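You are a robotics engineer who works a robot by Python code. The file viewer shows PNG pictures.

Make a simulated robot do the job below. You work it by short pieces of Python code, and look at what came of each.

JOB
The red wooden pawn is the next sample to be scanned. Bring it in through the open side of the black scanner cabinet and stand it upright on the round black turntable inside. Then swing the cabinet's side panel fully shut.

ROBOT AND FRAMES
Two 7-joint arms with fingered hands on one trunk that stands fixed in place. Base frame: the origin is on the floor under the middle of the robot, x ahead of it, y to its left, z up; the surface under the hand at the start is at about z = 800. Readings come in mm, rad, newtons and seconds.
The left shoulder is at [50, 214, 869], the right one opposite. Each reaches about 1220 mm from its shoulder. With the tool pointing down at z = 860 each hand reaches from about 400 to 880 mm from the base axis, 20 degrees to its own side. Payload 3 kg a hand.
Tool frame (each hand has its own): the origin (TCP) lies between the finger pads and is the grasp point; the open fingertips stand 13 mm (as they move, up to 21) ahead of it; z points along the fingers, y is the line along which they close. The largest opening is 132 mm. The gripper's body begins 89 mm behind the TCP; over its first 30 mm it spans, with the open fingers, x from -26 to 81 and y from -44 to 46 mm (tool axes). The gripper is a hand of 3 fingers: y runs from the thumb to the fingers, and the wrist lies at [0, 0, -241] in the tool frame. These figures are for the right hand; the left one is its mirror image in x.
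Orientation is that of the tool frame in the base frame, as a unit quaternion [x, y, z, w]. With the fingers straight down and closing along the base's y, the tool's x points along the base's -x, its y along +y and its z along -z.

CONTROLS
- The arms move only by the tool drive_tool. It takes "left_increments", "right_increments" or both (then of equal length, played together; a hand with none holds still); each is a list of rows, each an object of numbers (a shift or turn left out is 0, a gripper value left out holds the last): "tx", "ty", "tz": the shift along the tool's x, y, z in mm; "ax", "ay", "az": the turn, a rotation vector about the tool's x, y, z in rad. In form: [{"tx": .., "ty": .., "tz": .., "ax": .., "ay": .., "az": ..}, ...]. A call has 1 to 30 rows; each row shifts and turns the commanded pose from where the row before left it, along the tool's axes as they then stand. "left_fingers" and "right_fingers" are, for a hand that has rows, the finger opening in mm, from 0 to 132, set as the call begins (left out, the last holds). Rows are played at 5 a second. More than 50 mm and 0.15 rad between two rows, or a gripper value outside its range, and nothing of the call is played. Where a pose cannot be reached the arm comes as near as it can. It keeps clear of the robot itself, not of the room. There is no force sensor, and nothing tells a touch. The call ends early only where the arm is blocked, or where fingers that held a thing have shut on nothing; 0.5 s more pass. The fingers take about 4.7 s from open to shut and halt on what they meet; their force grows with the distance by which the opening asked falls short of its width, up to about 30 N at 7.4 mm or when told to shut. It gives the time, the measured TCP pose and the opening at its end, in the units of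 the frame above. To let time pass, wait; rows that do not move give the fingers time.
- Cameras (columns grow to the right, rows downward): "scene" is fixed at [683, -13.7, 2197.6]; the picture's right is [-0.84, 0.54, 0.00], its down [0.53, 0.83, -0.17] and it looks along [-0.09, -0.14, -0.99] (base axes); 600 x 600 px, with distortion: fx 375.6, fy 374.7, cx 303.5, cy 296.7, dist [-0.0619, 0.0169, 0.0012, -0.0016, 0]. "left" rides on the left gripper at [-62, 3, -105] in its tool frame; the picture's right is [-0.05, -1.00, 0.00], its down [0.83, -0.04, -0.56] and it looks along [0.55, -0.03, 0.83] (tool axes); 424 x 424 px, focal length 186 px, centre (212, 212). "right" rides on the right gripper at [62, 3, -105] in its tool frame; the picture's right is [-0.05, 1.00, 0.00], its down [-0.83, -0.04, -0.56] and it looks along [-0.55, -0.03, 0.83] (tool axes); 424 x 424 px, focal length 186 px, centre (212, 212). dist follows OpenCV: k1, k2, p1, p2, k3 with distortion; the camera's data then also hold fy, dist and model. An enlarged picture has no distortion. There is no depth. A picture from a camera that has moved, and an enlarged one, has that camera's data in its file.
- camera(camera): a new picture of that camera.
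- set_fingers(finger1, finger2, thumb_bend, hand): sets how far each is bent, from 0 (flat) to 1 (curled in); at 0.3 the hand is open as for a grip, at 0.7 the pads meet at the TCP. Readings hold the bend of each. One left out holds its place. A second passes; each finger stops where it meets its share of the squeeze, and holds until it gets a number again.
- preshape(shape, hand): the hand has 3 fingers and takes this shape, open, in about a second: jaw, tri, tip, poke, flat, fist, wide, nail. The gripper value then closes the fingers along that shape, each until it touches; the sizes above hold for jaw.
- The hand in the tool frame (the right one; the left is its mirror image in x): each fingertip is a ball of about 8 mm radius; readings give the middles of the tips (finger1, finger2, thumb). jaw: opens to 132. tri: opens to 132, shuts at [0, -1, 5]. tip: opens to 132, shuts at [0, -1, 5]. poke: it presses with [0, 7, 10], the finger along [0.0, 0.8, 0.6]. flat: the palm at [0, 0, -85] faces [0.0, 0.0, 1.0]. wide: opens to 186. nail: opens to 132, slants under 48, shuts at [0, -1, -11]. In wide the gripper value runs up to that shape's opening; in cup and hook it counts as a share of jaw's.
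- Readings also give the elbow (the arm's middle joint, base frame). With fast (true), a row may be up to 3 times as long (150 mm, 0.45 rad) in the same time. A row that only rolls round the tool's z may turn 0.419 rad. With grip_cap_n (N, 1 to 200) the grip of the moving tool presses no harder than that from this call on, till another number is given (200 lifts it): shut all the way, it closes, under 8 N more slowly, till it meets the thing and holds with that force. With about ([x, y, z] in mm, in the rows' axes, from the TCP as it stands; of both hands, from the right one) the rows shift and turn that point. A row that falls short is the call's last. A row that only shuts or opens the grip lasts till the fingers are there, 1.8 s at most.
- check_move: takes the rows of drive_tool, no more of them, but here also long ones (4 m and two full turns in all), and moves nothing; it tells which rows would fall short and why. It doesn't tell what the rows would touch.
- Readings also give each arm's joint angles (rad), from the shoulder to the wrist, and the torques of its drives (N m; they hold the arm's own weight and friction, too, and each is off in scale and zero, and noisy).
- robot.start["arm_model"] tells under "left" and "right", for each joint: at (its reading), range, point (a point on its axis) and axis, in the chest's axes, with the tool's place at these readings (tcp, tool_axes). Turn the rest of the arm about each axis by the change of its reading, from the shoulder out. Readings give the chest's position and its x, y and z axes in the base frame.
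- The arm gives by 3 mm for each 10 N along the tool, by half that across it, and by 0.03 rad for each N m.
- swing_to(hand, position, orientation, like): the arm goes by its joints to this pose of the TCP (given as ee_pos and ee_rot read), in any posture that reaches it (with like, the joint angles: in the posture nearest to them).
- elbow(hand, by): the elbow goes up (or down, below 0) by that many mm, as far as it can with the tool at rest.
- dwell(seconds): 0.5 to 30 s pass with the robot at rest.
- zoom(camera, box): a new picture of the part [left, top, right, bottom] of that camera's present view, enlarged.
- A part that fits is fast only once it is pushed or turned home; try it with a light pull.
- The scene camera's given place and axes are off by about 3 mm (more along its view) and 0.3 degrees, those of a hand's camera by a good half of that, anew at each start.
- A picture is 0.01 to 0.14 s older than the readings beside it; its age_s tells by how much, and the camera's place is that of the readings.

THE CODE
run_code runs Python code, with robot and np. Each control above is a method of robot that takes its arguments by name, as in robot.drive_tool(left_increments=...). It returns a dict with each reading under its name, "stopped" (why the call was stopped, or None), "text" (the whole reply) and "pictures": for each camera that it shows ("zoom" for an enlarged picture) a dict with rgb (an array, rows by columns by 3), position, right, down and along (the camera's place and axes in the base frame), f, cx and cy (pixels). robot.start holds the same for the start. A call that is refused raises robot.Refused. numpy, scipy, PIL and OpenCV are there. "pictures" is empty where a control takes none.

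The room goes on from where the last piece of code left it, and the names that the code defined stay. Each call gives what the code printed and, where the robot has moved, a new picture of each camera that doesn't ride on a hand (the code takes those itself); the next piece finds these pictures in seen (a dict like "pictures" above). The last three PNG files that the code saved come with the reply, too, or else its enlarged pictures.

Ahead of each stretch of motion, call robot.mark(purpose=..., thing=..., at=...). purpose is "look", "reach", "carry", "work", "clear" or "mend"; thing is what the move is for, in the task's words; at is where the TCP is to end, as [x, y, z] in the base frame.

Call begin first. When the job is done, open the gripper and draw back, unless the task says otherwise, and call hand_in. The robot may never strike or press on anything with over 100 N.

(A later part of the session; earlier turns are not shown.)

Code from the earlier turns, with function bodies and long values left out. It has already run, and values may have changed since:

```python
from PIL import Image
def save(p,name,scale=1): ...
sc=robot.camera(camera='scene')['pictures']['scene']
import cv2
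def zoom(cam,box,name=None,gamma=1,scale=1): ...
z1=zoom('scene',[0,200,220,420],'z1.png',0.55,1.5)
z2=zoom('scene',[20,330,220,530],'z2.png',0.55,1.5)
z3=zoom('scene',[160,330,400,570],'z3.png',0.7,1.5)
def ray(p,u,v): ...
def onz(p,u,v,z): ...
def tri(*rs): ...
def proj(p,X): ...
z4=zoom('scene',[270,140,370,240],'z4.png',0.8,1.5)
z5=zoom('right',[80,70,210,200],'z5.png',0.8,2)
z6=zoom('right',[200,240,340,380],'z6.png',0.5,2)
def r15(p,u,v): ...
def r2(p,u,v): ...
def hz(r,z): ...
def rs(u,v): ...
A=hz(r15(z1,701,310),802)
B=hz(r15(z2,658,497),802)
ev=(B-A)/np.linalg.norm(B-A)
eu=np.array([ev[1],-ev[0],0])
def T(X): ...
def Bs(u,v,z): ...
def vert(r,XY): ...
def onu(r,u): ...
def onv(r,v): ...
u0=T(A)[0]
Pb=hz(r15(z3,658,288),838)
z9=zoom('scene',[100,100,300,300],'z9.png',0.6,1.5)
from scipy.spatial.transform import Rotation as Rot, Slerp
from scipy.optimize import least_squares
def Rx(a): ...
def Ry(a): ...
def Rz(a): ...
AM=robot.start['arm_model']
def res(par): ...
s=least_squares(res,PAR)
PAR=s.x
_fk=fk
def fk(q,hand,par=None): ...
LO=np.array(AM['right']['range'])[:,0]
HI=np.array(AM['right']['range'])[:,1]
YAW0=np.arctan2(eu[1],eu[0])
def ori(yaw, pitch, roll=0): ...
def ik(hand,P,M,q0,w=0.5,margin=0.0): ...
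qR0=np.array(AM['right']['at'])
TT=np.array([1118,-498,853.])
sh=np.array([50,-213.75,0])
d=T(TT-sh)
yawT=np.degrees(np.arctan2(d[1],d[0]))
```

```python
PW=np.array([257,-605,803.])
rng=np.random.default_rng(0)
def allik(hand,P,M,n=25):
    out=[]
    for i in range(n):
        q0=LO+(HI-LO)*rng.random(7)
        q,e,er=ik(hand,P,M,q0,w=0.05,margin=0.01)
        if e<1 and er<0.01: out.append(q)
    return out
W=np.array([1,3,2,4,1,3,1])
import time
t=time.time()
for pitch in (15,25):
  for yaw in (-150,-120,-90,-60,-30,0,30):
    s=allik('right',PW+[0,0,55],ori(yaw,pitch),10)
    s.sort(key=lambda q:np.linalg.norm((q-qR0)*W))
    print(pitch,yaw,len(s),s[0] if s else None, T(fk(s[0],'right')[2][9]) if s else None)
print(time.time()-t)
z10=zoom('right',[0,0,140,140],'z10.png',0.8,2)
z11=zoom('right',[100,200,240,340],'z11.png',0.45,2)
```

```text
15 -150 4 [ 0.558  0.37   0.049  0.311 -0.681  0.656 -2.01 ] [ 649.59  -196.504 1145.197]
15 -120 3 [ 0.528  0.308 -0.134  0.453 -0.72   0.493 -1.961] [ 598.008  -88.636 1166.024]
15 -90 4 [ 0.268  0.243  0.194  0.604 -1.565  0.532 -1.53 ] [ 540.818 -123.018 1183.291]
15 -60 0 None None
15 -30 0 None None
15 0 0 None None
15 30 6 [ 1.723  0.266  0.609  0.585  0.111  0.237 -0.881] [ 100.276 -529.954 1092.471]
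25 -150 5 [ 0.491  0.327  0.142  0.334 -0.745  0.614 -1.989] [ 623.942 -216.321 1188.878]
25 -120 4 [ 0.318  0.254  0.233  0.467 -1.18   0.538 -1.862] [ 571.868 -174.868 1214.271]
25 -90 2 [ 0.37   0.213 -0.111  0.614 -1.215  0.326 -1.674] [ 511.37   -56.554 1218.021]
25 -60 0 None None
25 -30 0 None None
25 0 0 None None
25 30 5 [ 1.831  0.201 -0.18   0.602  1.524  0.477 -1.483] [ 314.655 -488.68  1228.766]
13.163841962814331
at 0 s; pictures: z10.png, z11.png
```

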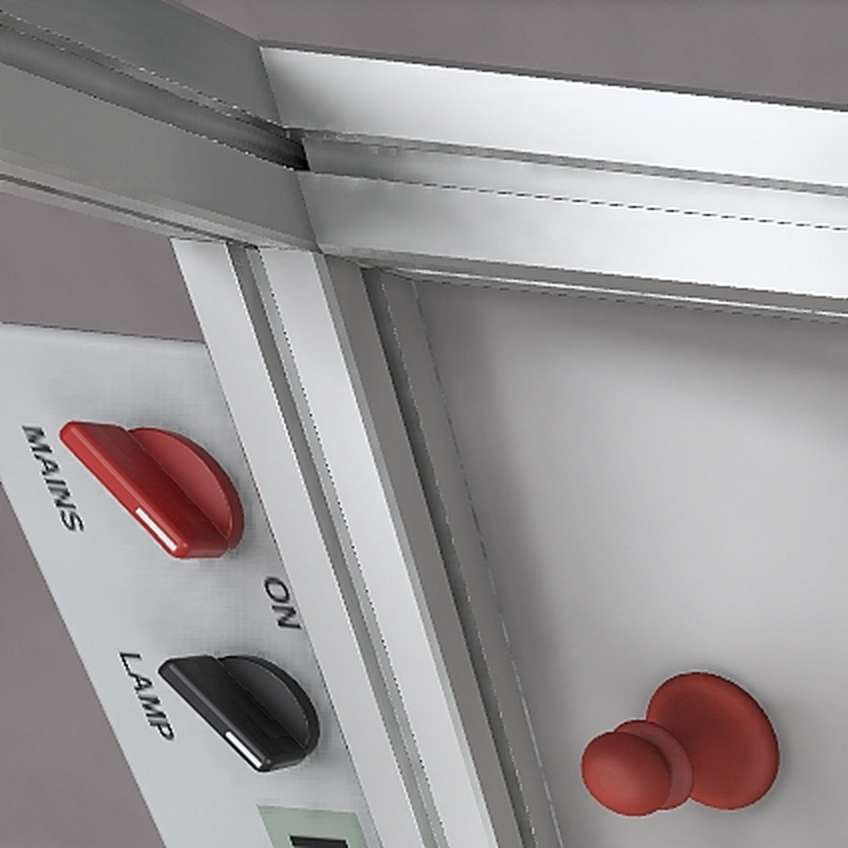

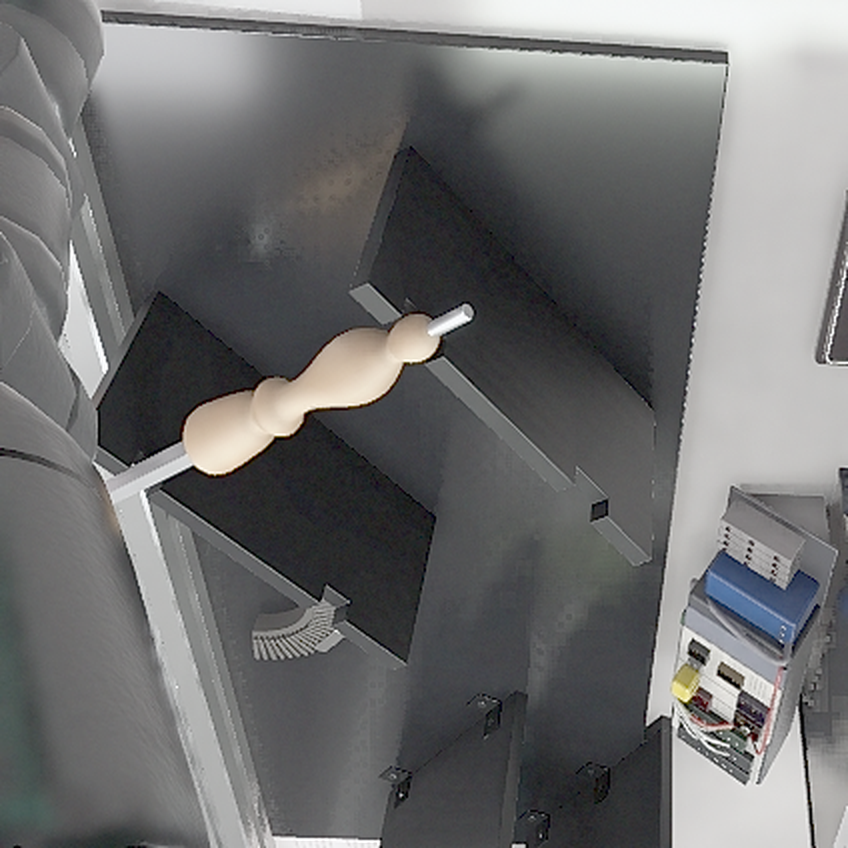

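```python
def tt(*r): X,e=tri(*r); return T(X),e
print('rod tip',tt(r15(z9,595,474),r2(z11,467,312)))
print('stand top corner',tt(r15(z9,608,413),r2(z11,360,288)))
print('stand base corner',tt(r15(z9,635,475),r2(z11,410,148)))
print('stand top far',tt(r15(z9,355,590),r2(z11,646,562)))
print('stand base far',tt(r15(z9,402,636),r2(z11,655,408)))
print('plate corner',tt(r15(z9,711,652),r2(z11,727,62)))
c=hz(r2(z10,414,280),803);print('table corner',T(c));print('rail top',T(vert(r2(z10,322,252),c)))
zt=vert(r2(z10,322,252),c)[2]
print(T(hz(r2(z10,260,45),zt)),T(hz(r2(z10,172,238),zt)),T(hz(r2(z10,848,108),zt)),T(hz(r2(z10,848,298),zt)))
def quat(M): return Rot.from_matrix(M).as_quat()
def rows_from(P0,M0,poses):
    rows=[];P=np.array(P0,float);M=M0
    for Pn,Mn in poses:
        t=M.T@(Pn-P);a=Rot.from_matrix(M.T@Mn).as_rotvec()
        rows.append(dict(tx=float(t[0]),ty=float(t[1]),tz=float(t[2]),ax=float(a[0]),ay=float(a[1]),az=float(a[2])))
        P=np.array(Pn,float);M=Mn
    return rows
def pose(r,h): return np.array(r[h+'_ee_pos'],float),Rot.from_quat(r[h+'_ee_rot']).as_matrix()
P0,M0=pose(robot.start,'right')
dirT=(TT-sh);dirT[2]=0;dirT/=np.linalg.norm(dirT)
Mg=ori(-122,15);G=PW+[0,0,55]
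poses=[(G-100*Mg[:,2]+[0,0,60],Mg),(G,Mg),(G+[0,0,150],Mg),(Bs(750,-150,1050),ori(-60,15)),(Bs(1000,80,1000),ori(0,15))]+[(TT+[0,0,55]-dirT*k,ori(yawT,15)) for k in (60,40,30,25,20,15,10,0)]
r=robot.check_move(right_increments=rows_from(P0,M0,poses));print(r['text']);print(r.keys())
```

```text
rod tip (array([ 841.914, -238.053,  921.378]), [1.4, 1.4])
stand top corner (array([ 830.51 , -289.2  ,  922.227]), [0.7, 0.7])
stand base corner (array([ 826.459, -283.585,  817.922]), [2.3, 2.3])
stand top far (array([1037.844, -141.931,  920.801]), [0.6, 0.6])
stand base far (array([1032.251, -138.484,  814.596]), [1.1, 1.1])
plate corner (array([ 760.717, -117.71 ,  812.918]), [2.4, 2.4])
table corner [ 397.321 -464.516  803.   ]
rail top [ 397.064 -464.474  846.147]
[ 353.616 -464.596  846.147] [ 397.278 -508.179  846.147] [ 353.638 -301.683  846.147] [ 395.564 -307.421  846.147]
right hand would fall short: row 10, 11, 12, 13 (row 10: joint 5 at its end (1 is at the shoulder); short by 4.0 mm and 0.0 rad; no clear posture reaches the last pose from here)
right fingertips at the last pose, as now bent (base frame): [[1106.0, -573.0, 917.0], [1100.0, -572.0, 893.0], [1141.0, -428.0, 905.0]]
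dict_keys(['stopped', 'text', 'right hand would fall short', 'right fingertips at the last pose, as now bent (base frame)', 'pictures'])
at 0 s; pictures: scene
```

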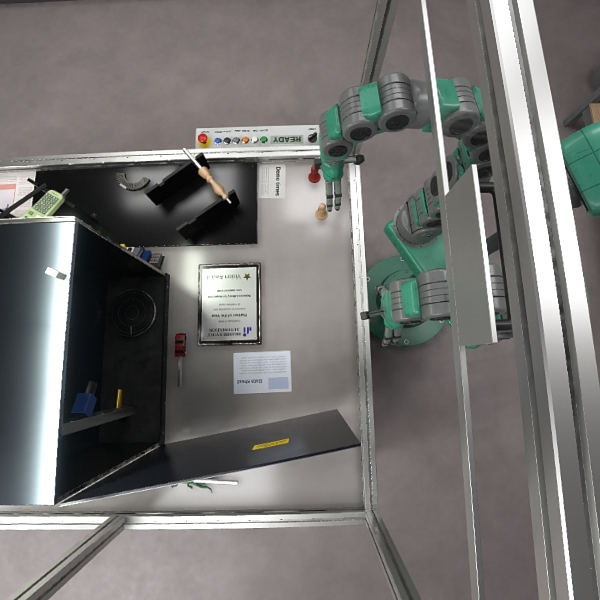

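```python
from scipy.interpolate import CubicSpline, PchipInterpolator
def mkpath(wps,n=None,vmax=40,wmax=0.12,ease=(1,1),orif=None):
    # wps: rows of (u,v,z,yaw,pitch,roll); smooth curve, eased in time
    orif=orif or ori
    wps=np.array(wps,float)
    def cost(a,b): return max(np.linalg.norm(a[:3]-b[:3])/vmax,np.linalg.norm(Rot.from_matrix(orif(*a[3:]).T@orif(*b[3:])).as_rotvec())/wmax)
    s=np.r_[0,np.cumsum([cost(a,b) for a,b in zip(wps[:-1],wps[1:])])]
    sp=PchipInterpolator(s,wps)
    ss=np.linspace(0,s[-1],300);X=sp(ss);c=np.r_[0,np.cumsum([cost(a,b) for a,b in zip(X[:-1],X[1:])])]
    ramp=3
    if n is None: n=int(np.ceil(c[-1]+ramp*0.5*sum(ease)))
    k=np.arange(n)+0.5;w=np.ones(n)
    if ease[0]: w=np.minimum(w,k/ramp)
    if ease[1]: w=np.minimum(w,(n-k)/ramp)
    f=np.cumsum(w)/w.sum()
    Y=sp(np.interp(f*c[-1],c,ss))
    return [(Bs(*y[:3]),orif(*y[3:])) for y in Y]
def sim(hand,q0,poses):
    qs=[];q=np.array(q0)
    for P,M in poses:
        q,e,er=ik(hand,P,M,q,w=1.0);qs.append((q,e,er))
    return qs
def boxd(X,lo,hi): return np.linalg.norm(np.maximum(0,np.maximum(np.array(lo)-X,X-np.array(hi))),axis=1)
def segd(X,a,b):
    a=np.array(a,float);b=np.array(b,float);t=np.clip((X-a)@(b-a)/((b-a)@(b-a)),0,1);return np.linalg.norm(X-a-t[:,None]*(b-a),axis=1)
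def walld(X,a,b,z0,z1):
    d=segd(X[:,:2],a,b);dz=np.maximum(0,np.maximum(z0-X[:,2],X[:,2]-z1));return np.hypot(d,dz)
HG=np.array([1095,611.]);PL=622
def panel(th): th=np.radians(th); return HG,HG+PL*np.array([-np.sin(th),-np.cos(th)])
OBS=dict(table=lambda X:boxd(X,[353,-510,0],[2000,890,805]),front=lambda X:boxd(X,[353,-510,0],[400,890,847]),side=lambda X:boxd(X,[353,-510,0],[2000,-464,2200]),side2=lambda X:boxd(X,[353,840,0],[2000,900,2200]),
 plain=lambda X:segd(X,[509,-232,800],[509,-232,878])-16,stand=lambda X:np.minimum(walld(X,[828,-287],[1038,-142],800,925)-8,segd(X,[842,-238,921],[1000,-460,921])-20),
 wallR=lambda X:boxd(X,[1097,-5,800],[1700,14,1415]),sill=lambda X:boxd(X,[1097,-5,800],[1700,618,837]),column=lambda X:boxd(X,[1160,370,800],[1260,510,1400]),sash=lambda X:boxd(X,[340,-500,1630],[400,890,2200]),
 tt=lambda X:np.hypot(np.maximum(0,np.hypot(X[:,0]-1215,X[:,1]-145)-86),np.maximum(0,X[:,2]-854)))
def spheres(hand,q,op):
    p,M,pts,_,_=fk(q,hand);sg=1 if hand=='right' else -1
    S=[(x,58) for x in pts[1:11]]+[(x,48) for x in pts[11:14]]+[(pts[14],42)]
    h=op/2+8
    for loc,r in [((0,0,-140),45),((0,20,-105),28),((0,-20,-105),28),((62*sg,3,-112),22),((-40*sg,0,-165),20),((12,h,5),9),((-12,h,5),9),((0,-h,4),9),((12,max(h,25)+4,-35),14),((-12,max(h,25)+4,-35),14),((0,-max(h,25)-4,-35),14),((12,(h+45)/2,-70),15),((-12,(h+45)/2,-70),15),((0,-(h+45)/2,-70),15)]:
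        S.append((p+M@np.array(loc,float),r))
    return np.array([T(s[0]) for s in S]),np.array([s[1] for s in S])
def clear(hand,qs,op,th=80.4):
    out={}
    for i,(q,_,_) in enumerate(qs):
        X,r=spheres(hand,q,op)
        o=dict(OBS);t=th[i] if np.ndim(th) else th;o['panel']=lambda X:walld(X,*panel(t),836,1405)-4
        for k,f in o.items():
            d=(f(X)-r).min()
            if k not in out or d<out[k][0]: out[k]=(round(float(d)),i)
    return {k:v for k,v in out.items() if v[0]<120}
PIT=13;YG=-130
Mg=ori(YG,PIT);Gt=T(PW)+[0,0,50];zg=T(Mg[:,2])
pre=Gt-95*zg+[0,0,8]
st=list(T(P0))+[-172.6,90,0]
print(np.linalg.norm(Rot.from_matrix(M0.T@ori(*st[3:])).as_rotvec()))
path1=mkpath([st,[pre[0]+8,pre[1]+35,985,-136,30,0],list(pre)+[YG,PIT,0]])
qs=sim('right',qR0,path1+[(Bs(*Gt),Mg)])
for q in qs: print(q[0],round(q[1],1))
print(len(path1),clear('right',qs,70))
print(robot.check_move(right_increments=rows_from(P0,M0,path1+[(Bs(*Gt),Mg)]))['text'])
```

```text
0.003352750824530176
[ 0.466 -0.025  0.054  0.363 -0.111  0.593 -1.653] 0.0
[ 0.463 -0.008  0.058  0.35  -0.126  0.608 -1.694] 0.0
[ 0.458  0.02   0.061  0.33  -0.15   0.63  -1.763] 0.0
[ 0.452  0.051  0.061  0.309 -0.182  0.654 -1.844] 0.0
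[ 0.447  0.082  0.057  0.292 -0.218  0.674 -1.922] 0.0
[ 0.618  0.109 -0.065  0.282 -0.07   0.681 -2.079] 0.9
[ 0.621  0.131 -0.085  0.28  -0.105  0.681 -2.139] 3.8
[ 0.615  0.153 -0.101  0.28  -0.152  0.681 -2.186] 4.9
[ 0.604  0.177 -0.113  0.28  -0.207  0.681 -2.221] 4.4
[ 0.588  0.203 -0.121  0.281 -0.268  0.681 -2.243] 2.6
[ 0.585  0.229 -0.138  0.282 -0.318  0.68  -2.258] 0.0
[ 0.583  0.252 -0.157  0.29  -0.362  0.671 -2.257] 0.0
[ 0.584  0.277 -0.177  0.3   -0.405  0.661 -2.24 ] 0.0
[ 0.589  0.306 -0.196  0.308 -0.445  0.651 -2.201] 0.0
[ 0.596  0.333 -0.209  0.313 -0.477  0.645 -2.16 ] 0.0
[ 0.601  0.35  -0.216  0.314 -0.498  0.644 -2.132] 0.0
[ 0.603  0.356 -0.218  0.314 -0.505  0.643 -2.122] 0.0
[ 0.69   0.338 -0.233  0.392 -0.522  0.55  -2.043] 0.0
17 {'table': (26, 17), 'front': (85, 17), 'side': (36, 17), 'plain': (44, 16), 'stand': (76, 16), 'sash': (52, 0)}
right hand would fall short: row 7, 8, 9, 10 (row 7: joint 6 at its end (1 is at the shoulder); short by 11.0 mm and 0.052 rad; another posture of the arm reaches the last pose)
right fingertips at the last pose, as now bent (base frame): [[225.0, -538.0, 864.0], [230.0, -536.0, 841.0], [277.0, -677.0, 853.0]]
at 0 s; pictures: scene
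```

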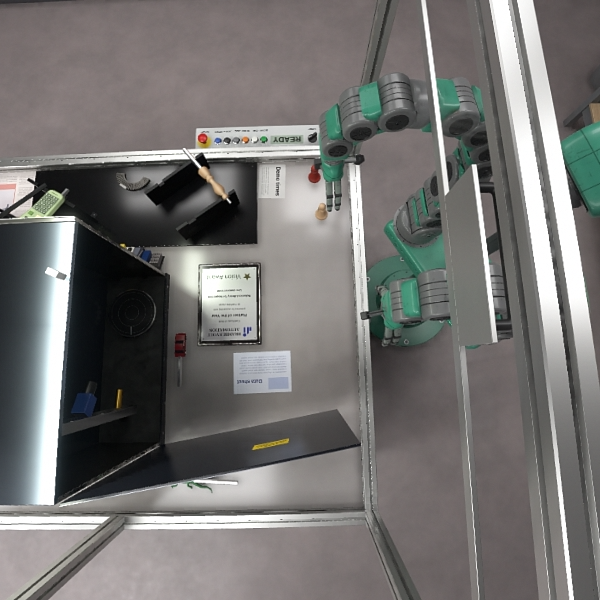

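```python
YG=-125
Mg=ori(YG,PIT);zg=T(Mg[:,2]);pre=Gt-85*zg+[0,0,6]
path1=mkpath([st,[545,-235,1060,-132,56,0],[pre[0]+2,pre[1]+18,945,-124,27,0],list(pre)+[YG,PIT,0]])
qs=sim('right',qR0,path1+[(Bs(*Gt),Mg)])
for q in qs: print(q[0],round(q[1],1))
print(len(path1),clear('right',qs,70),clear('right',qs[:13],132))
print(robot.check_move(right_increments=rows_from(P0,M0,path1+[(Bs(*Gt),Mg)]))['text'])
```

```text
[ 0.464 -0.029  0.055  0.367 -0.112  0.589 -1.656] 0.0
[ 0.457 -0.023  0.061  0.365 -0.128  0.593 -1.704] 0.0
[ 0.445 -0.013  0.069  0.363 -0.156  0.598 -1.782] 0.0
[ 0.43   0.001  0.076  0.362 -0.192  0.605 -1.873] 0.0
[ 0.414  0.016  0.079  0.361 -0.231  0.609 -1.96 ] 0.0
[ 0.398  0.031  0.079  0.362 -0.274  0.611 -2.039] 0.0
[ 0.383  0.048  0.075  0.364 -0.32   0.611 -2.107] 0.0
[ 0.369  0.066  0.068  0.369 -0.368  0.607 -2.163] 0.0
[ 0.357  0.086  0.058  0.376 -0.417  0.601 -2.202] 0.0
[ 0.349  0.11   0.046  0.382 -0.467  0.594 -2.221] 0.0
[ 0.346  0.137  0.033  0.386 -0.518  0.587 -2.23 ] 0.0
[ 0.348  0.167  0.018  0.387 -0.57   0.582 -2.227] 0.0
[ 0.353  0.199  0.002  0.388 -0.618  0.578 -2.207] 0.0
[ 0.36   0.235 -0.013  0.387 -0.658  0.579 -2.17 ] 0.0
[ 0.368  0.273 -0.027  0.383 -0.688  0.584 -2.117] 0.0
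[ 0.375  0.309 -0.037  0.375 -0.708  0.594 -2.071] 0.0
[ 0.381  0.332 -0.042  0.368 -0.718  0.602 -2.044] 0.0
[ 0.383  0.34  -0.043  0.365 -0.721  0.605 -2.036] 0.0
[ 0.485  0.329 -0.039  0.425 -0.801  0.541 -1.93 ] 0.0
18 {'table': (26, 18), 'front': (84, 18), 'side': (39, 18), 'plain': (30, 16), 'stand': (102, 17), 'sash': (52, 0)} {'plain': (67, 12), 'sash': (52, 0)}
every row is in reach
right fingertips at the last pose, as now bent (base frame): [[219.0, -541.0, 864.0], [224.0, -538.0, 841.0], [283.0, -675.0, 853.0]]
at 0 s; pictures: scene
```

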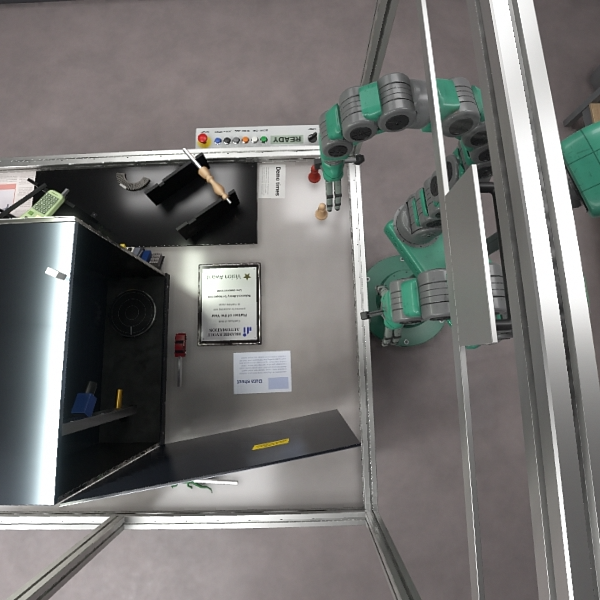

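```python
CMD={'right':(P0,M0),'left':pose(robot.start,'left')}
last=robot.start
def show(r,hands=('right',)):
    print('t',r['time'],'stopped',r['stopped'])
    for h in hands:
        P,M=pose(r,h)
        print(h,'T',T(P),'err',T(P-CMD[h][0]),'rot err',Rot.from_matrix(CMD[h][1].T@M).as_rotvec(),'open',r[h+'_opening'])
        print(' q',r[h+'_joint angles'],'tau',r[h+'_joint torques'],'\n bend',r[h+'_bend'],r[h+'_fingertips'])
def drive(right=None,left=None,**kw):
    global last
    a=dict(kw);hs=[]
    for h,p in (('right',right),('left',left)):
        if p is not None: a[h+'_increments']=rows_from(*CMD[h],p);hs.append(h)
    r=robot.drive_tool(**a)
    for h,p in (('right',right),('left',left)):
        if p is not None: CMD[h]=p[-1]
    last=r;show(r,hs);return r
robot.mark(purpose='reach',thing='red wooden pawn',at=[float(x) for x in Bs(*Gt)])
r=drive(right=path1,right_fingers=64);print(r['text'])
R1=robot.camera(camera='right')['pictures']['right'];save(R1,'R1.png',2)
c=proj(R1,PW+[0,0,45])[0];print(c)
z12=zoom('right',[int(c[0]-55),int(c[1]-55),int(c[0]+55),int(c[1]+55)],'z12.png',0.8,2)
```

```text
t 4.0 stopped None
right T [ 579.098 -322.089  877.7  ] err [ 0.921 -2.041 -0.421] rot err [0.002 0.007 0.001] open 63.3
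 q [0.482, 0.34, -0.145, 0.361, -0.607, 0.6, -2.066] tau [0.06, -17.58, 0.37, -2.47, -1.11, 1.03, -0.02] 
 bend [0.51, 0.51, 0.51] [[12.1, 38.2, 5.1], [-12.7, 39.1, 4.6], [0.6, -40.6, 3.9]]
time: 4.0
left_ee_pos: [437.3, -0.7, 1197.1]
left_ee_rot: [0.203, 0.979, 0.0, -0.001]
left_opening: 132.0
left_shape: jaw
left_bend: [0.3, 0.3, 0.3]
left_fingertips: [[-11.7, 73.8, 5.2], [11.5, 73.7, 4.6], [-0.1, -74.4, 3.6]]
left_joint angles: [-0.518, 0.047, 0.007, 0.297, -0.014, 0.606, 1.676]
left_joint torques: [0.09, -10.58, -0.38, -4.06, 0.06, -0.1, 0.04]
left_elbow: [216.3, 120.8, 1492.5]
right_ee_pos: [332.3, -573.3, 877.7]
right_ee_rot: [-0.164, 0.763, -0.132, -0.611]
right_opening: 63.3
right_shape: jaw
right_bend: [0.51, 0.51, 0.51]
right_fingertips: [[12.1, 38.2, 5.1], [-12.7, 39.1, 4.6], [0.6, -40.6, 3.9]]
right_joint angles: [0.482, 0.34, -0.145, 0.361, -0.607, 0.6, -2.066]
right_joint torques: [0.06, -17.58, 0.37, -2.47, -1.11, 1.03, -0.02]
right_elbow: [505.7, -365.2, 1159.3]
right joints allow a turn about the tool's z of: [5.236, -0.873]
chest position: [-0.1, -0.2, 953.5]
chest axes: [[1.0, 0.0, 0.0], [0.0, 1.0, 0.0], [0.0, 0.0, 1.0]]
[212.704 169.02 ]
at 4 s; pictures: scene, R1.png, z12.png
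```

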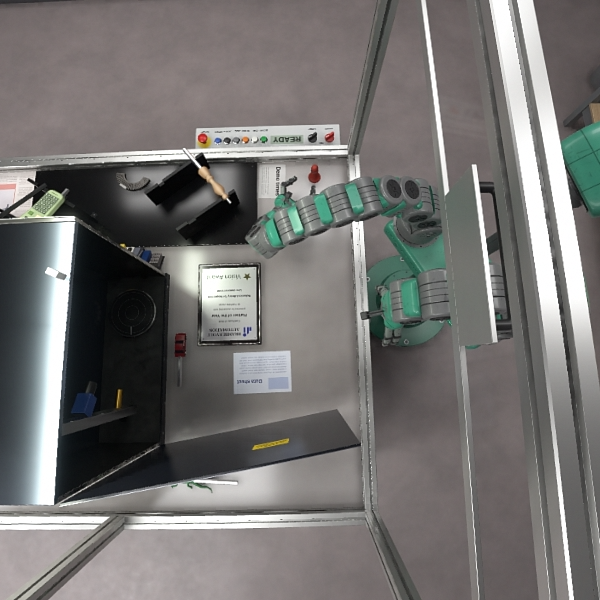

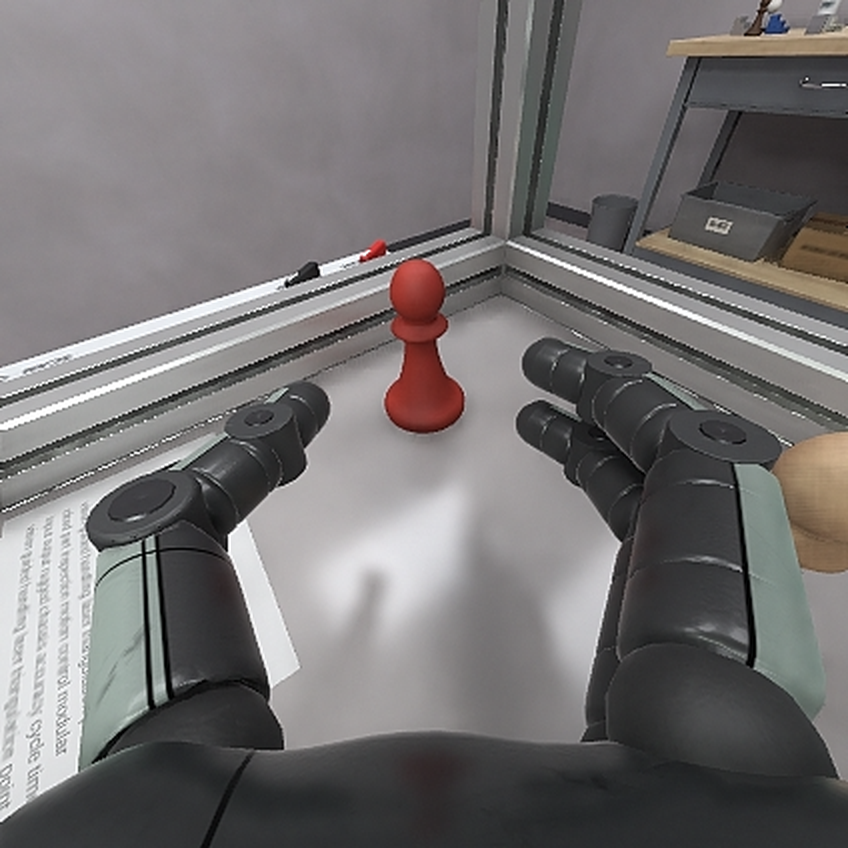

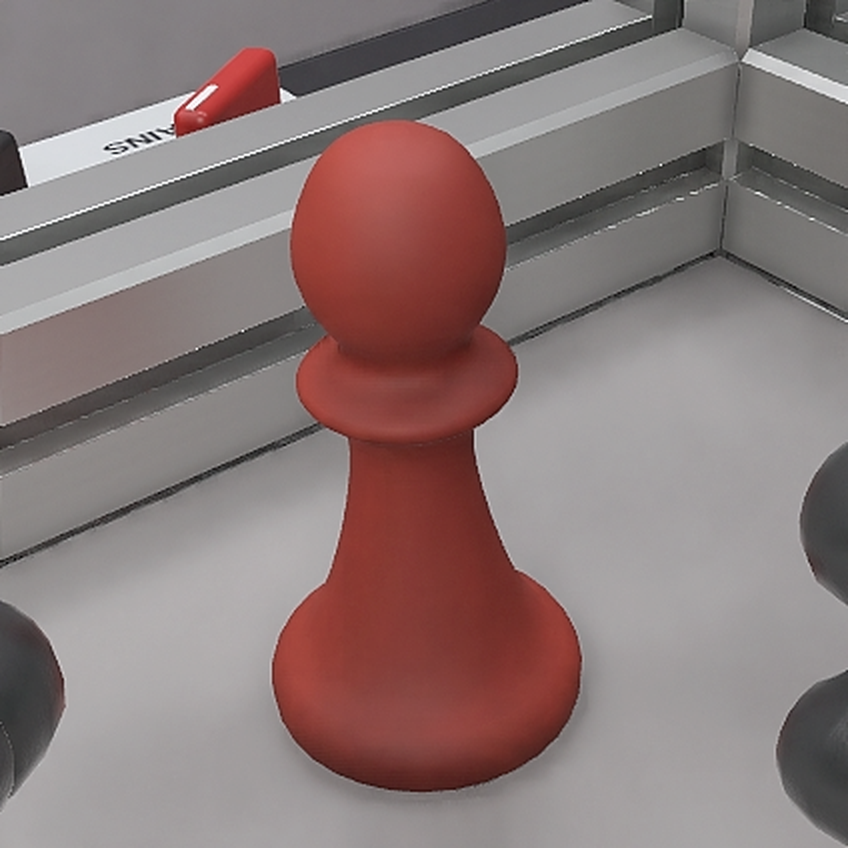

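```python
h=tri(r2(z12,398,241),r2(z5,153,377));print('head',T(h[0]),h[1])
c=tri(r2(z12,407,379),r2(z5,179,367));print('collar',T(c[0]),c[1])
b=tri(r2(z12,427,668),r2(z5,246,341));print('base',T(b[0]),b[1])
print('w/ scene',tt(r2(z12,398,241),r15(z4,401,259)),tt(r2(z12,407,379),r15(z4,400,279)),tt(r2(z12,427,668),r15(z4,397,339)))
print('corner',tt(r2(z12,720,253),r2(z10,414,280)),tt(r2(z12,740,55),r2(z10,322,252)))
print('paper',tt(r2(R1,300,667),r2(z5,510,662)),tt(r2(R1,300,667),r15(z4,137,528)))
ax0=(h[0]+c[0]+b[0])/3
def redmask(p):
    a=p['rgb'].astype(float);return (a[...,0]>1.45*a[...,1])&(a[...,0]>1.45*a[...,2])&(a[...,0]>40)
m=redmask(z12)
th=np.linspace(0,2*np.pi,72,endpoint=False)
PROF=[]
for z in np.arange(796,902,2.):
    best=(0,0)
    for off in np.arange(-1.5,1.6,0.25):
        cc=np.array([ax0[0],ax0[1],z])+off*Mg[:,1]
        for rr in np.arange(1,30,0.2):
            px=np.round(proj(z12,cc+rr*np.stack([np.cos(th),np.sin(th),0*th],1))).astype(int)
            if not m[px[:,1].clip(0,423),px[:,0].clip(0,423)].all(): break
        if rr>best[0]: best=(rr,off)
    PROF.append((z,best[0]-0.1));print(z,round(best[0],1),best[1],end=' | ')
```

```text
head [ 532.19  -392.655  874.425] [1.3, 1.3]
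collar [ 532.232 -393.25   854.32 ] [1.7, 1.7]
base [ 531.996 -393.411  799.64 ] [1.7, 1.7]
w/ scene (array([ 530.467, -392.364,  873.103]), [0.5, 0.5]) (array([ 529.892, -394.156,  851.976]), [0.0, 0.0]) (array([ 529.477, -395.022,  795.872]), [0.2, 0.2])
corner (array([ 396.426, -466.06 ,  798.461]), [1.1, 1.1]) (array([ 396.244, -466.148,  842.156]), [0.9, 0.9])
paper (array([ 654.646, -305.671,  794.956]), [2.1, 2.1]) (array([ 648.745, -292.863,  825.676]), [0.1, 0.1])
796.0 25.0 1.0 | 798.0 25.4 1.25 | 800.0 25.4 1.0 | 802.0 25.0 1.25 | 804.0 23.8 1.0 | 806.0 22.2 1.0 | 808.0 20.4 1.0 | 810.0 19.0 1.0 | 812.0 17.6 1.25 | 814.0 16.4 1.25 | 816.0 15.4 1.25 | 818.0 14.6 1.25 | 820.0 13.8 1.25 | 822.0 13.2 1.25 | 824.0 12.6 1.25 | 826.0 12.0 1.25 | 828.0 11.4 1.25 | 830.0 11.0 1.25 | 832.0 10.6 1.25 | 834.0 10.2 1.25 | 836.0 9.8 1.25 | 838.0 9.4 1.25 | 840.0 9.0 1.0 | 842.0 8.8 1.0 | 844.0 8.8 1.0 | 846.0 9.4 1.25 | 848.0 10.2 1.25 | 850.0 12.0 1.25 | 852.0 14.0 1.25 | 854.0 15.4 1.25 | 856.0 14.0 1.0 | 858.0 12.0 1.25 | 860.0 10.8 1.25 | 862.0 10.4 1.25 | 864.0 11.2 1.25 | 866.0 12.2 1.0 | 868.0 13.2 1.25 | 870.0 13.6 1.25 | 872.0 13.8 1.25 | 874.0 13.8 1.25 | 876.0 13.4 1.25 | 878.0 12.8 1.25 | 880.0 11.8 1.25 | 882.0 10.8 1.25 | 884.0 9.4 1.25 | 886.0 6.8 1.0 | 888.0 2.2 1.0 | 890.0 1.0 -1.5 | 892.0 1.0 -1.5 | 894.0 1.0 -1.5 | 896.0 1.0 -1.5 | 898.0 1.0 -1.5 | 900.0 1.0 -1.5 |
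at 4 s; pictures: none, as the robot has not moved
```

```python
zA=zoom('right',[100,130,330,360],None)
a=cv2.resize((255*(zA['rgb']/255.)**0.7).astype(np.uint8),None,fx=3,fy=3,interpolation=cv2.INTER_CUBIC)
P,M=pose(last,'right')
for t in last['right_fingertips']:
    X=P+M@np.array(t);d=X-zA['position'];D=np.linalg.norm(d);d/=D
    e1=np.cross(d,[0,0,1]);e1/=np.linalg.norm(e1);e2=np.cross(d,e1)
    for p in proj(zA,X+8*(np.cos(th)[:,None]*e1+np.sin(th)[:,None]*e2))[::2]:
        cv2.circle(a,tuple(int(round(x)) for x in (p+.5)*3-.5),1,(0,255,0),-1)
Image.fromarray(a).save('zA.png')
z13=zoom('scene',[270,110,370,210],'z13.png',0.8,1.5)
z14=zoom('right',[120,90,280,250],'z14.png',0.8,2)
```

```text
at 4 s; pictures: zA.png, z13.png, z14.png
```

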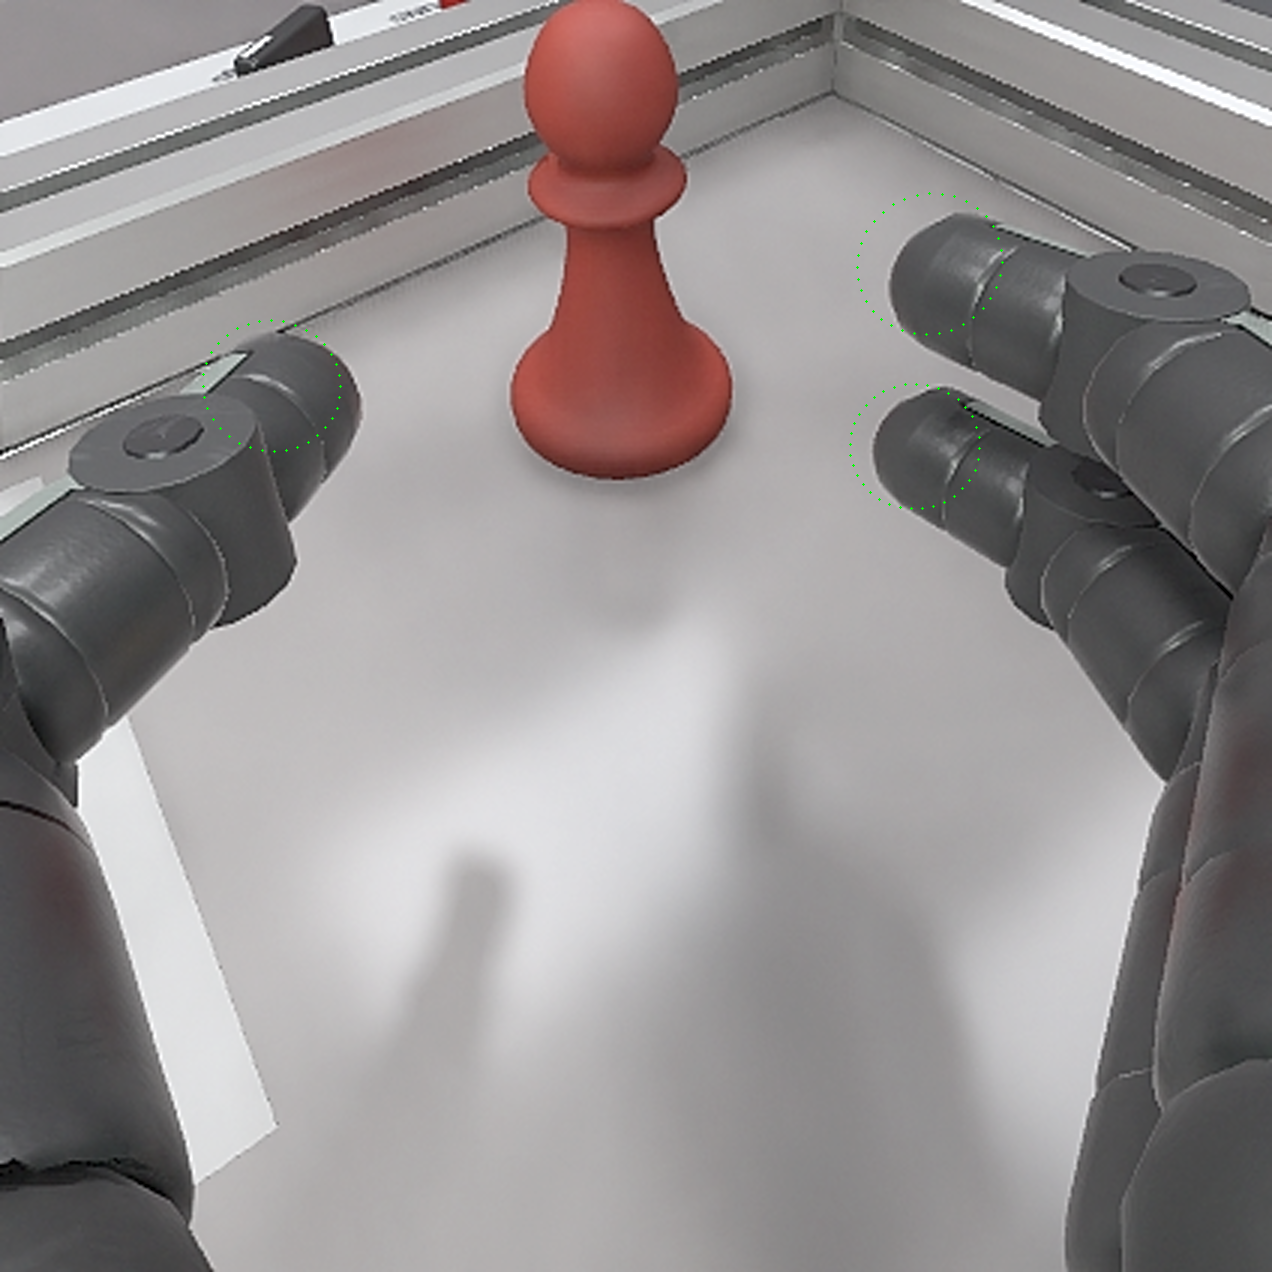

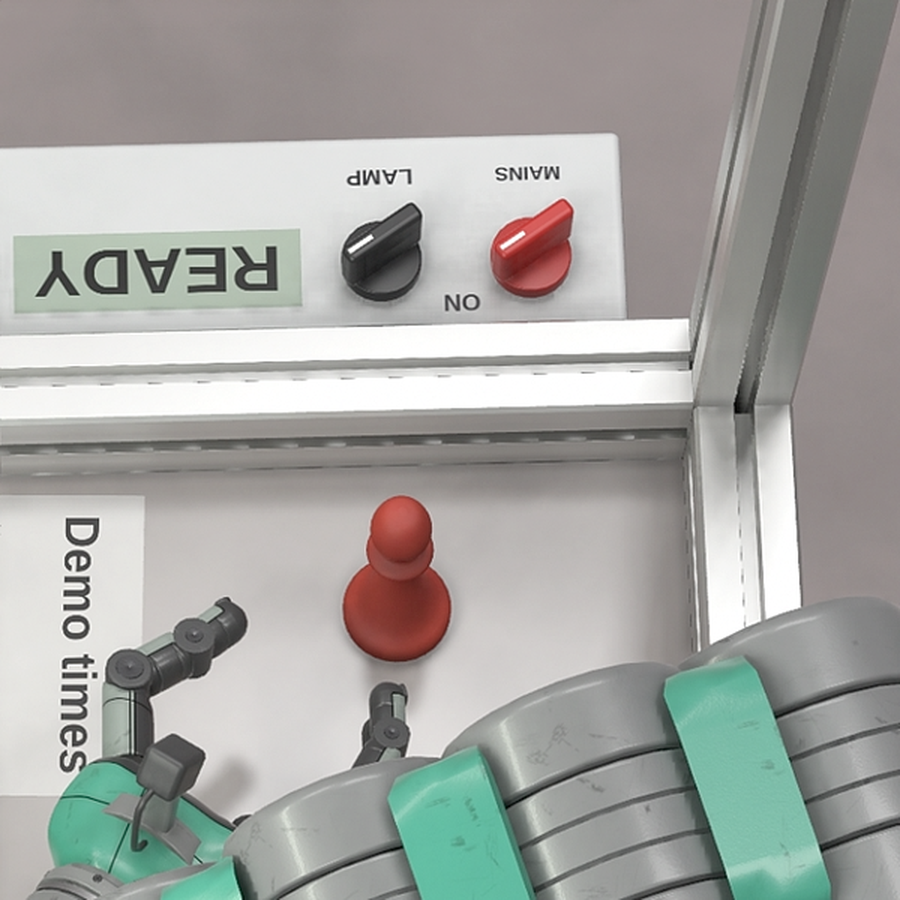

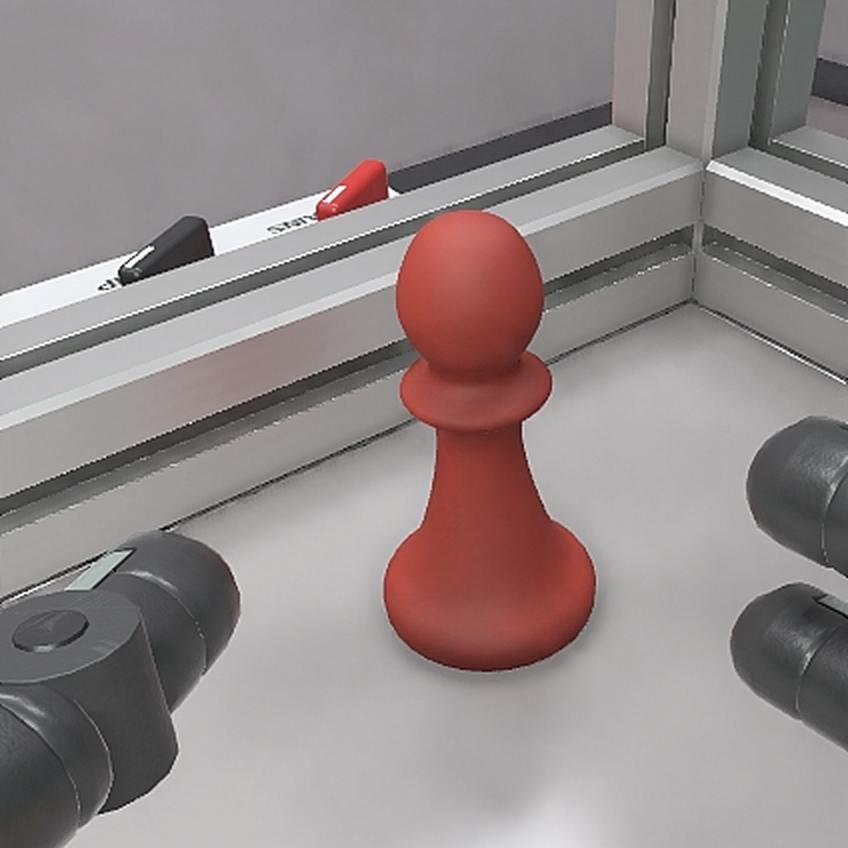

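```python
def px(s,u,v): return np.array([(u+.5)/s-.5,(v+.5)/s-.5])
# obs: (name, picture, cam, pose id, pixel, sigma)
OB=[]
def S_(n,p,u,v,s=1): OB.append((n,p,'scene',None,px(1.5,u,v),s))
def H_(n,p,k,u,v,s=0.8,sc_=2): OB.append((n,p,'right',k,px(sc_,u,v),s))
S_('pa1',z4,142,226);H_('pa1',z5,0,159,626)
S_('pa2',z4,137,528);H_('pa2',z5,0,510,662);H_('pa2',zA,1,277,1126,0.8,3)
S_('base',z4,397,339);H_('base',z5,0,246,341);H_('base',z12,1,427,662,1.5)
S_('head',z13,401,529);H_('head',z5,0,153,377);H_('head',z12,1,398,243,1.5)
S_('collar',z13,400,548,1.5);H_('collar',z5,0,179,367,1.2);H_('collar',z12,1,407,377,1.2)
S_('pb',z4,459,669);H_('pb',z5,0,675,311);S_('ph',z4,466,603);H_('ph',z5,0,646,341)
S_('tt',z1,549,460);H_('tt',z6,0,423,399);S_('m1',z1,547,514);H_('m1',z6,0,492,402);S_('m2',z1,546,547);H_('m2',z6,0,532,405)
S_('screw',z1,693,358);H_('screw',z6,0,310,251);S_('sillb',z1,701,310,1.5);H_('sillb',z6,0,233,226)
H_('corner',z10,0,414,280,1.5);H_('corner',z12,1,720,253,1.5);S_('corner',z13,684,457,2)
S_('rod',z9,595,474);H_('rod',z11,0,467,312)
H_('mains',z10,0,152,530,1.2);H_('mains',z12,1,201,102,1.5);S_('mains',z13,512,241)
FIX={}
for n,t,(u,v) in zip(('f1','f2','th'),last['right_fingertips'],((958,277),(937,450),(293,398))):
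    FIX[n]=np.array(t);H_(n,zA,1,u,v,3,3)
POSE={0:(P0,M0),1:pose(last,'right')}
def corr(p,cam,k,E,usepose=True):
    q=dict(p);C=np.stack([p['right'],p['down'],p['along']],1);e=E[cam]
    o=np.array(p['position'])+C@e[:3];C=C@Rot.from_rotvec(e[3:]).as_matrix()
    if k is not None and k in E and usepose:
        Rk=Rot.from_rotvec(E[k][3:]).as_matrix();o=POSE[k][0]+Rk@(o-POSE[k][0])+E[k][:3];C=Rk@C
    q.update(position=o,right=C[:,0],down=C[:,1],along=C[:,2]);return q
def BA(extra):
    names=sorted({o[0] for o in OB}-set(FIX));keys=['scene','right']+sorted(POSE)
    X0=np.array([tri(*[ray(o[1],*o[4]) for o in OB if o[0]==n])[0] for n in names])
    sig=np.array([[2.5,2.5,4,.004,.004,.004],[1.7,1.7,2.2,.0025,.0025,.0025]]+[[.5,.5,.5,.002,.002,.002]]*len(POSE))
    def un(x):
        E=dict(zip(keys,x[:6*len(keys)].reshape(-1,6)*sig));X=dict(zip(names,X0+x[6*len(keys):].reshape(-1,3)));return E,X
    def f(x):
        E,X=un(x);r=list(x[:6*len(keys)])
        for n,p,cam,k,uv,s in OB:
            if n in FIX: r+=list((proj(corr(p,cam,k,E,False),POSE[k][0]+POSE[k][1]@FIX[n])[0]-uv)/s)
            else: r+=list((proj(corr(p,cam,k,E),X[n])[0]-uv)/s)
        return np.array(r+extra(X))
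    s=least_squares(f,np.zeros(6*len(keys)+3*len(names)),loss='soft_l1',f_scale=2)
    E,X=un(s.x);print('rms',np.sqrt((s.fun**2).mean()),np.abs(s.fun).max())
    for k in E: print(k,E[k][:3],np.degrees(E[k][3:]))
    sd=np.sqrt(np.diag(np.linalg.inv(s.jac.T@s.jac)))[6*len(keys):].reshape(-1,3)
    for n,d in zip(X,sd): print(n,T(X[n]),d.round(1))
    return E,X
def ex(X):
    r=[(X['pa1'][2]-X['pa2'][2])/.3,(X['corner'][2]-X['pa2'][2])/1,(X['sillb'][2]-X['pa2'][2])/1,(X['m1'][2]-X['tt'][2])/.3,(X['m2'][2]-X['tt'][2])/.3,(X['pb'][2]-X['base'][2])/1]
    for a,b in (('base','head'),('collar','head'),('pb','ph')): r+=list((X[a]-X[b])[:2]/.3)
    return r
E,X=BA(ex)
```

```text
rms 0.40567734706579867 1.519067745846994
scene [-0.165 -0.002 -1.573] [ 0.018 -0.112 -0.011]
right [-2.582 -1.478  2.721] [0.004 0.147 0.041]
0 [ 0.133  0.095 -0.093] [ 0.047 -0.046  0.064]
1 [-0.141 -0.095  0.069] [-0.016  0.003 -0.046]
base [ 532.971 -392.707  802.647] [0.8 1.  1.2]
collar [ 533.093 -392.776  855.379] [0.8 0.9 1. ]
corner [ 398.365 -465.529  799.334] [1.4 1.2 1.5]
head [ 533.077 -392.709  874.38 ] [0.8 0.9 1. ]
m1 [1218.275  196.316  852.288] [2.9 2.3 2.9]
m2 [1218.402  226.311  852.321] [3.  2.3 2.9]
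mains [ 475.276 -562.003  825.784] [1.3 1.5 1.5]
pa1 [ 648.18  -453.238  799.334] [1.  1.5 1.7]
pa2 [ 653.086 -305.737  799.33 ] [0.8 1.1 1.7]
pb [ 510.338 -233.611  802.486] [0.8 0.9 1.5]
ph [ 510.364 -233.666  874.274] [0.8 1.  2.1]
rod [ 845.885 -240.167  915.727] [1.5 1.8 2.3]
screw [1102.095   45.846  816.846] [2.6 2.1 3. ]
sillb [1102.225   -5.598  799.305] [2.6 2.1 1.9]
tt [1218.798  145.731  852.287] [2.8 2.3 2.9]
at 4 s; pictures: none, as the robot has not moved
```

```python
PWt=np.array([533.05,-392.7,799.5])
CMD['right']=pose(last,'right')
Gt=np.array([PWt[0],PWt[1],835.])-4.0*zg
def ypr(M):
    z=T(M[:,2]);yaw=np.degrees(np.arctan2(z[1],z[0]));p=-np.degrees(np.arcsin(z[2]));D=ori(yaw,p).T@M
    return [yaw,p,np.degrees(np.arctan2(D[1,0],D[0,0]))]
def cur(h): return list(T(CMD[h][0]))+ypr(CMD[h][1])
print(cur('right'),Gt)
path2=mkpath([cur('right'),list(Gt-30*zg+[0,0,2])+[YG,PIT,0],list(Gt)+[YG,PIT,0]],vmax=20)
qs=sim('right',last['right_joint angles'],path2);print(len(path2),clear('right',qs,55))
ck=robot.check_move(right_increments=rows_from(*CMD['right'],path2))['text'];print(ck)
if 'every row' in ck:
    r=drive(right=path2,right_fingers=44)
    R2=robot.camera(camera='right')['pictures']['right'];save(R2,'R2.png',2)
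    z15=zoom('right',[112,85,312,285],'z15.png',0.8,2)
    z16=zoom('scene',[265,130,365,230],'z16.png',0.8,1.5)
```

```text
[np.float64(579.0981956670921), np.float64(-322.08921089523966), np.float64(877.7), np.float64(-124.85871175437079), np.float64(12.61281355290106), np.float64(0.06013317523483727)] [ 535.286 -389.507  835.9  ]
8 {'table': (9, 7), 'front': (93, 7), 'side': (42, 7), 'plain': (40, 0), 'stand': (98, 2)}
every row is in reach
right fingertips at the last pose, as now bent (base frame): [[237.0, -574.0, 847.0], [242.0, -572.0, 823.0], [273.0, -645.0, 835.0]]
t 5.9 stopped None
right T [ 533.76  -387.797  835.7  ] err [-1.525  1.711 -0.2  ] rot err [-0.005 -0.003 -0.001] open 43.4
 q [0.579, 0.344, -0.145, 0.414, -0.665, 0.527, -1.969] tau [-0.11, -16.66, 0.17, -1.4, -0.9, 0.87, -0.07] 
 bend [0.57, 0.57, 0.57] [[11.9, 28.3, 4.7], [-12.1, 28.8, 4.9], [0.2, -30.4, 4.2]]
at 6 s; pictures: scene, R2.png, z15.png, z16.png
```

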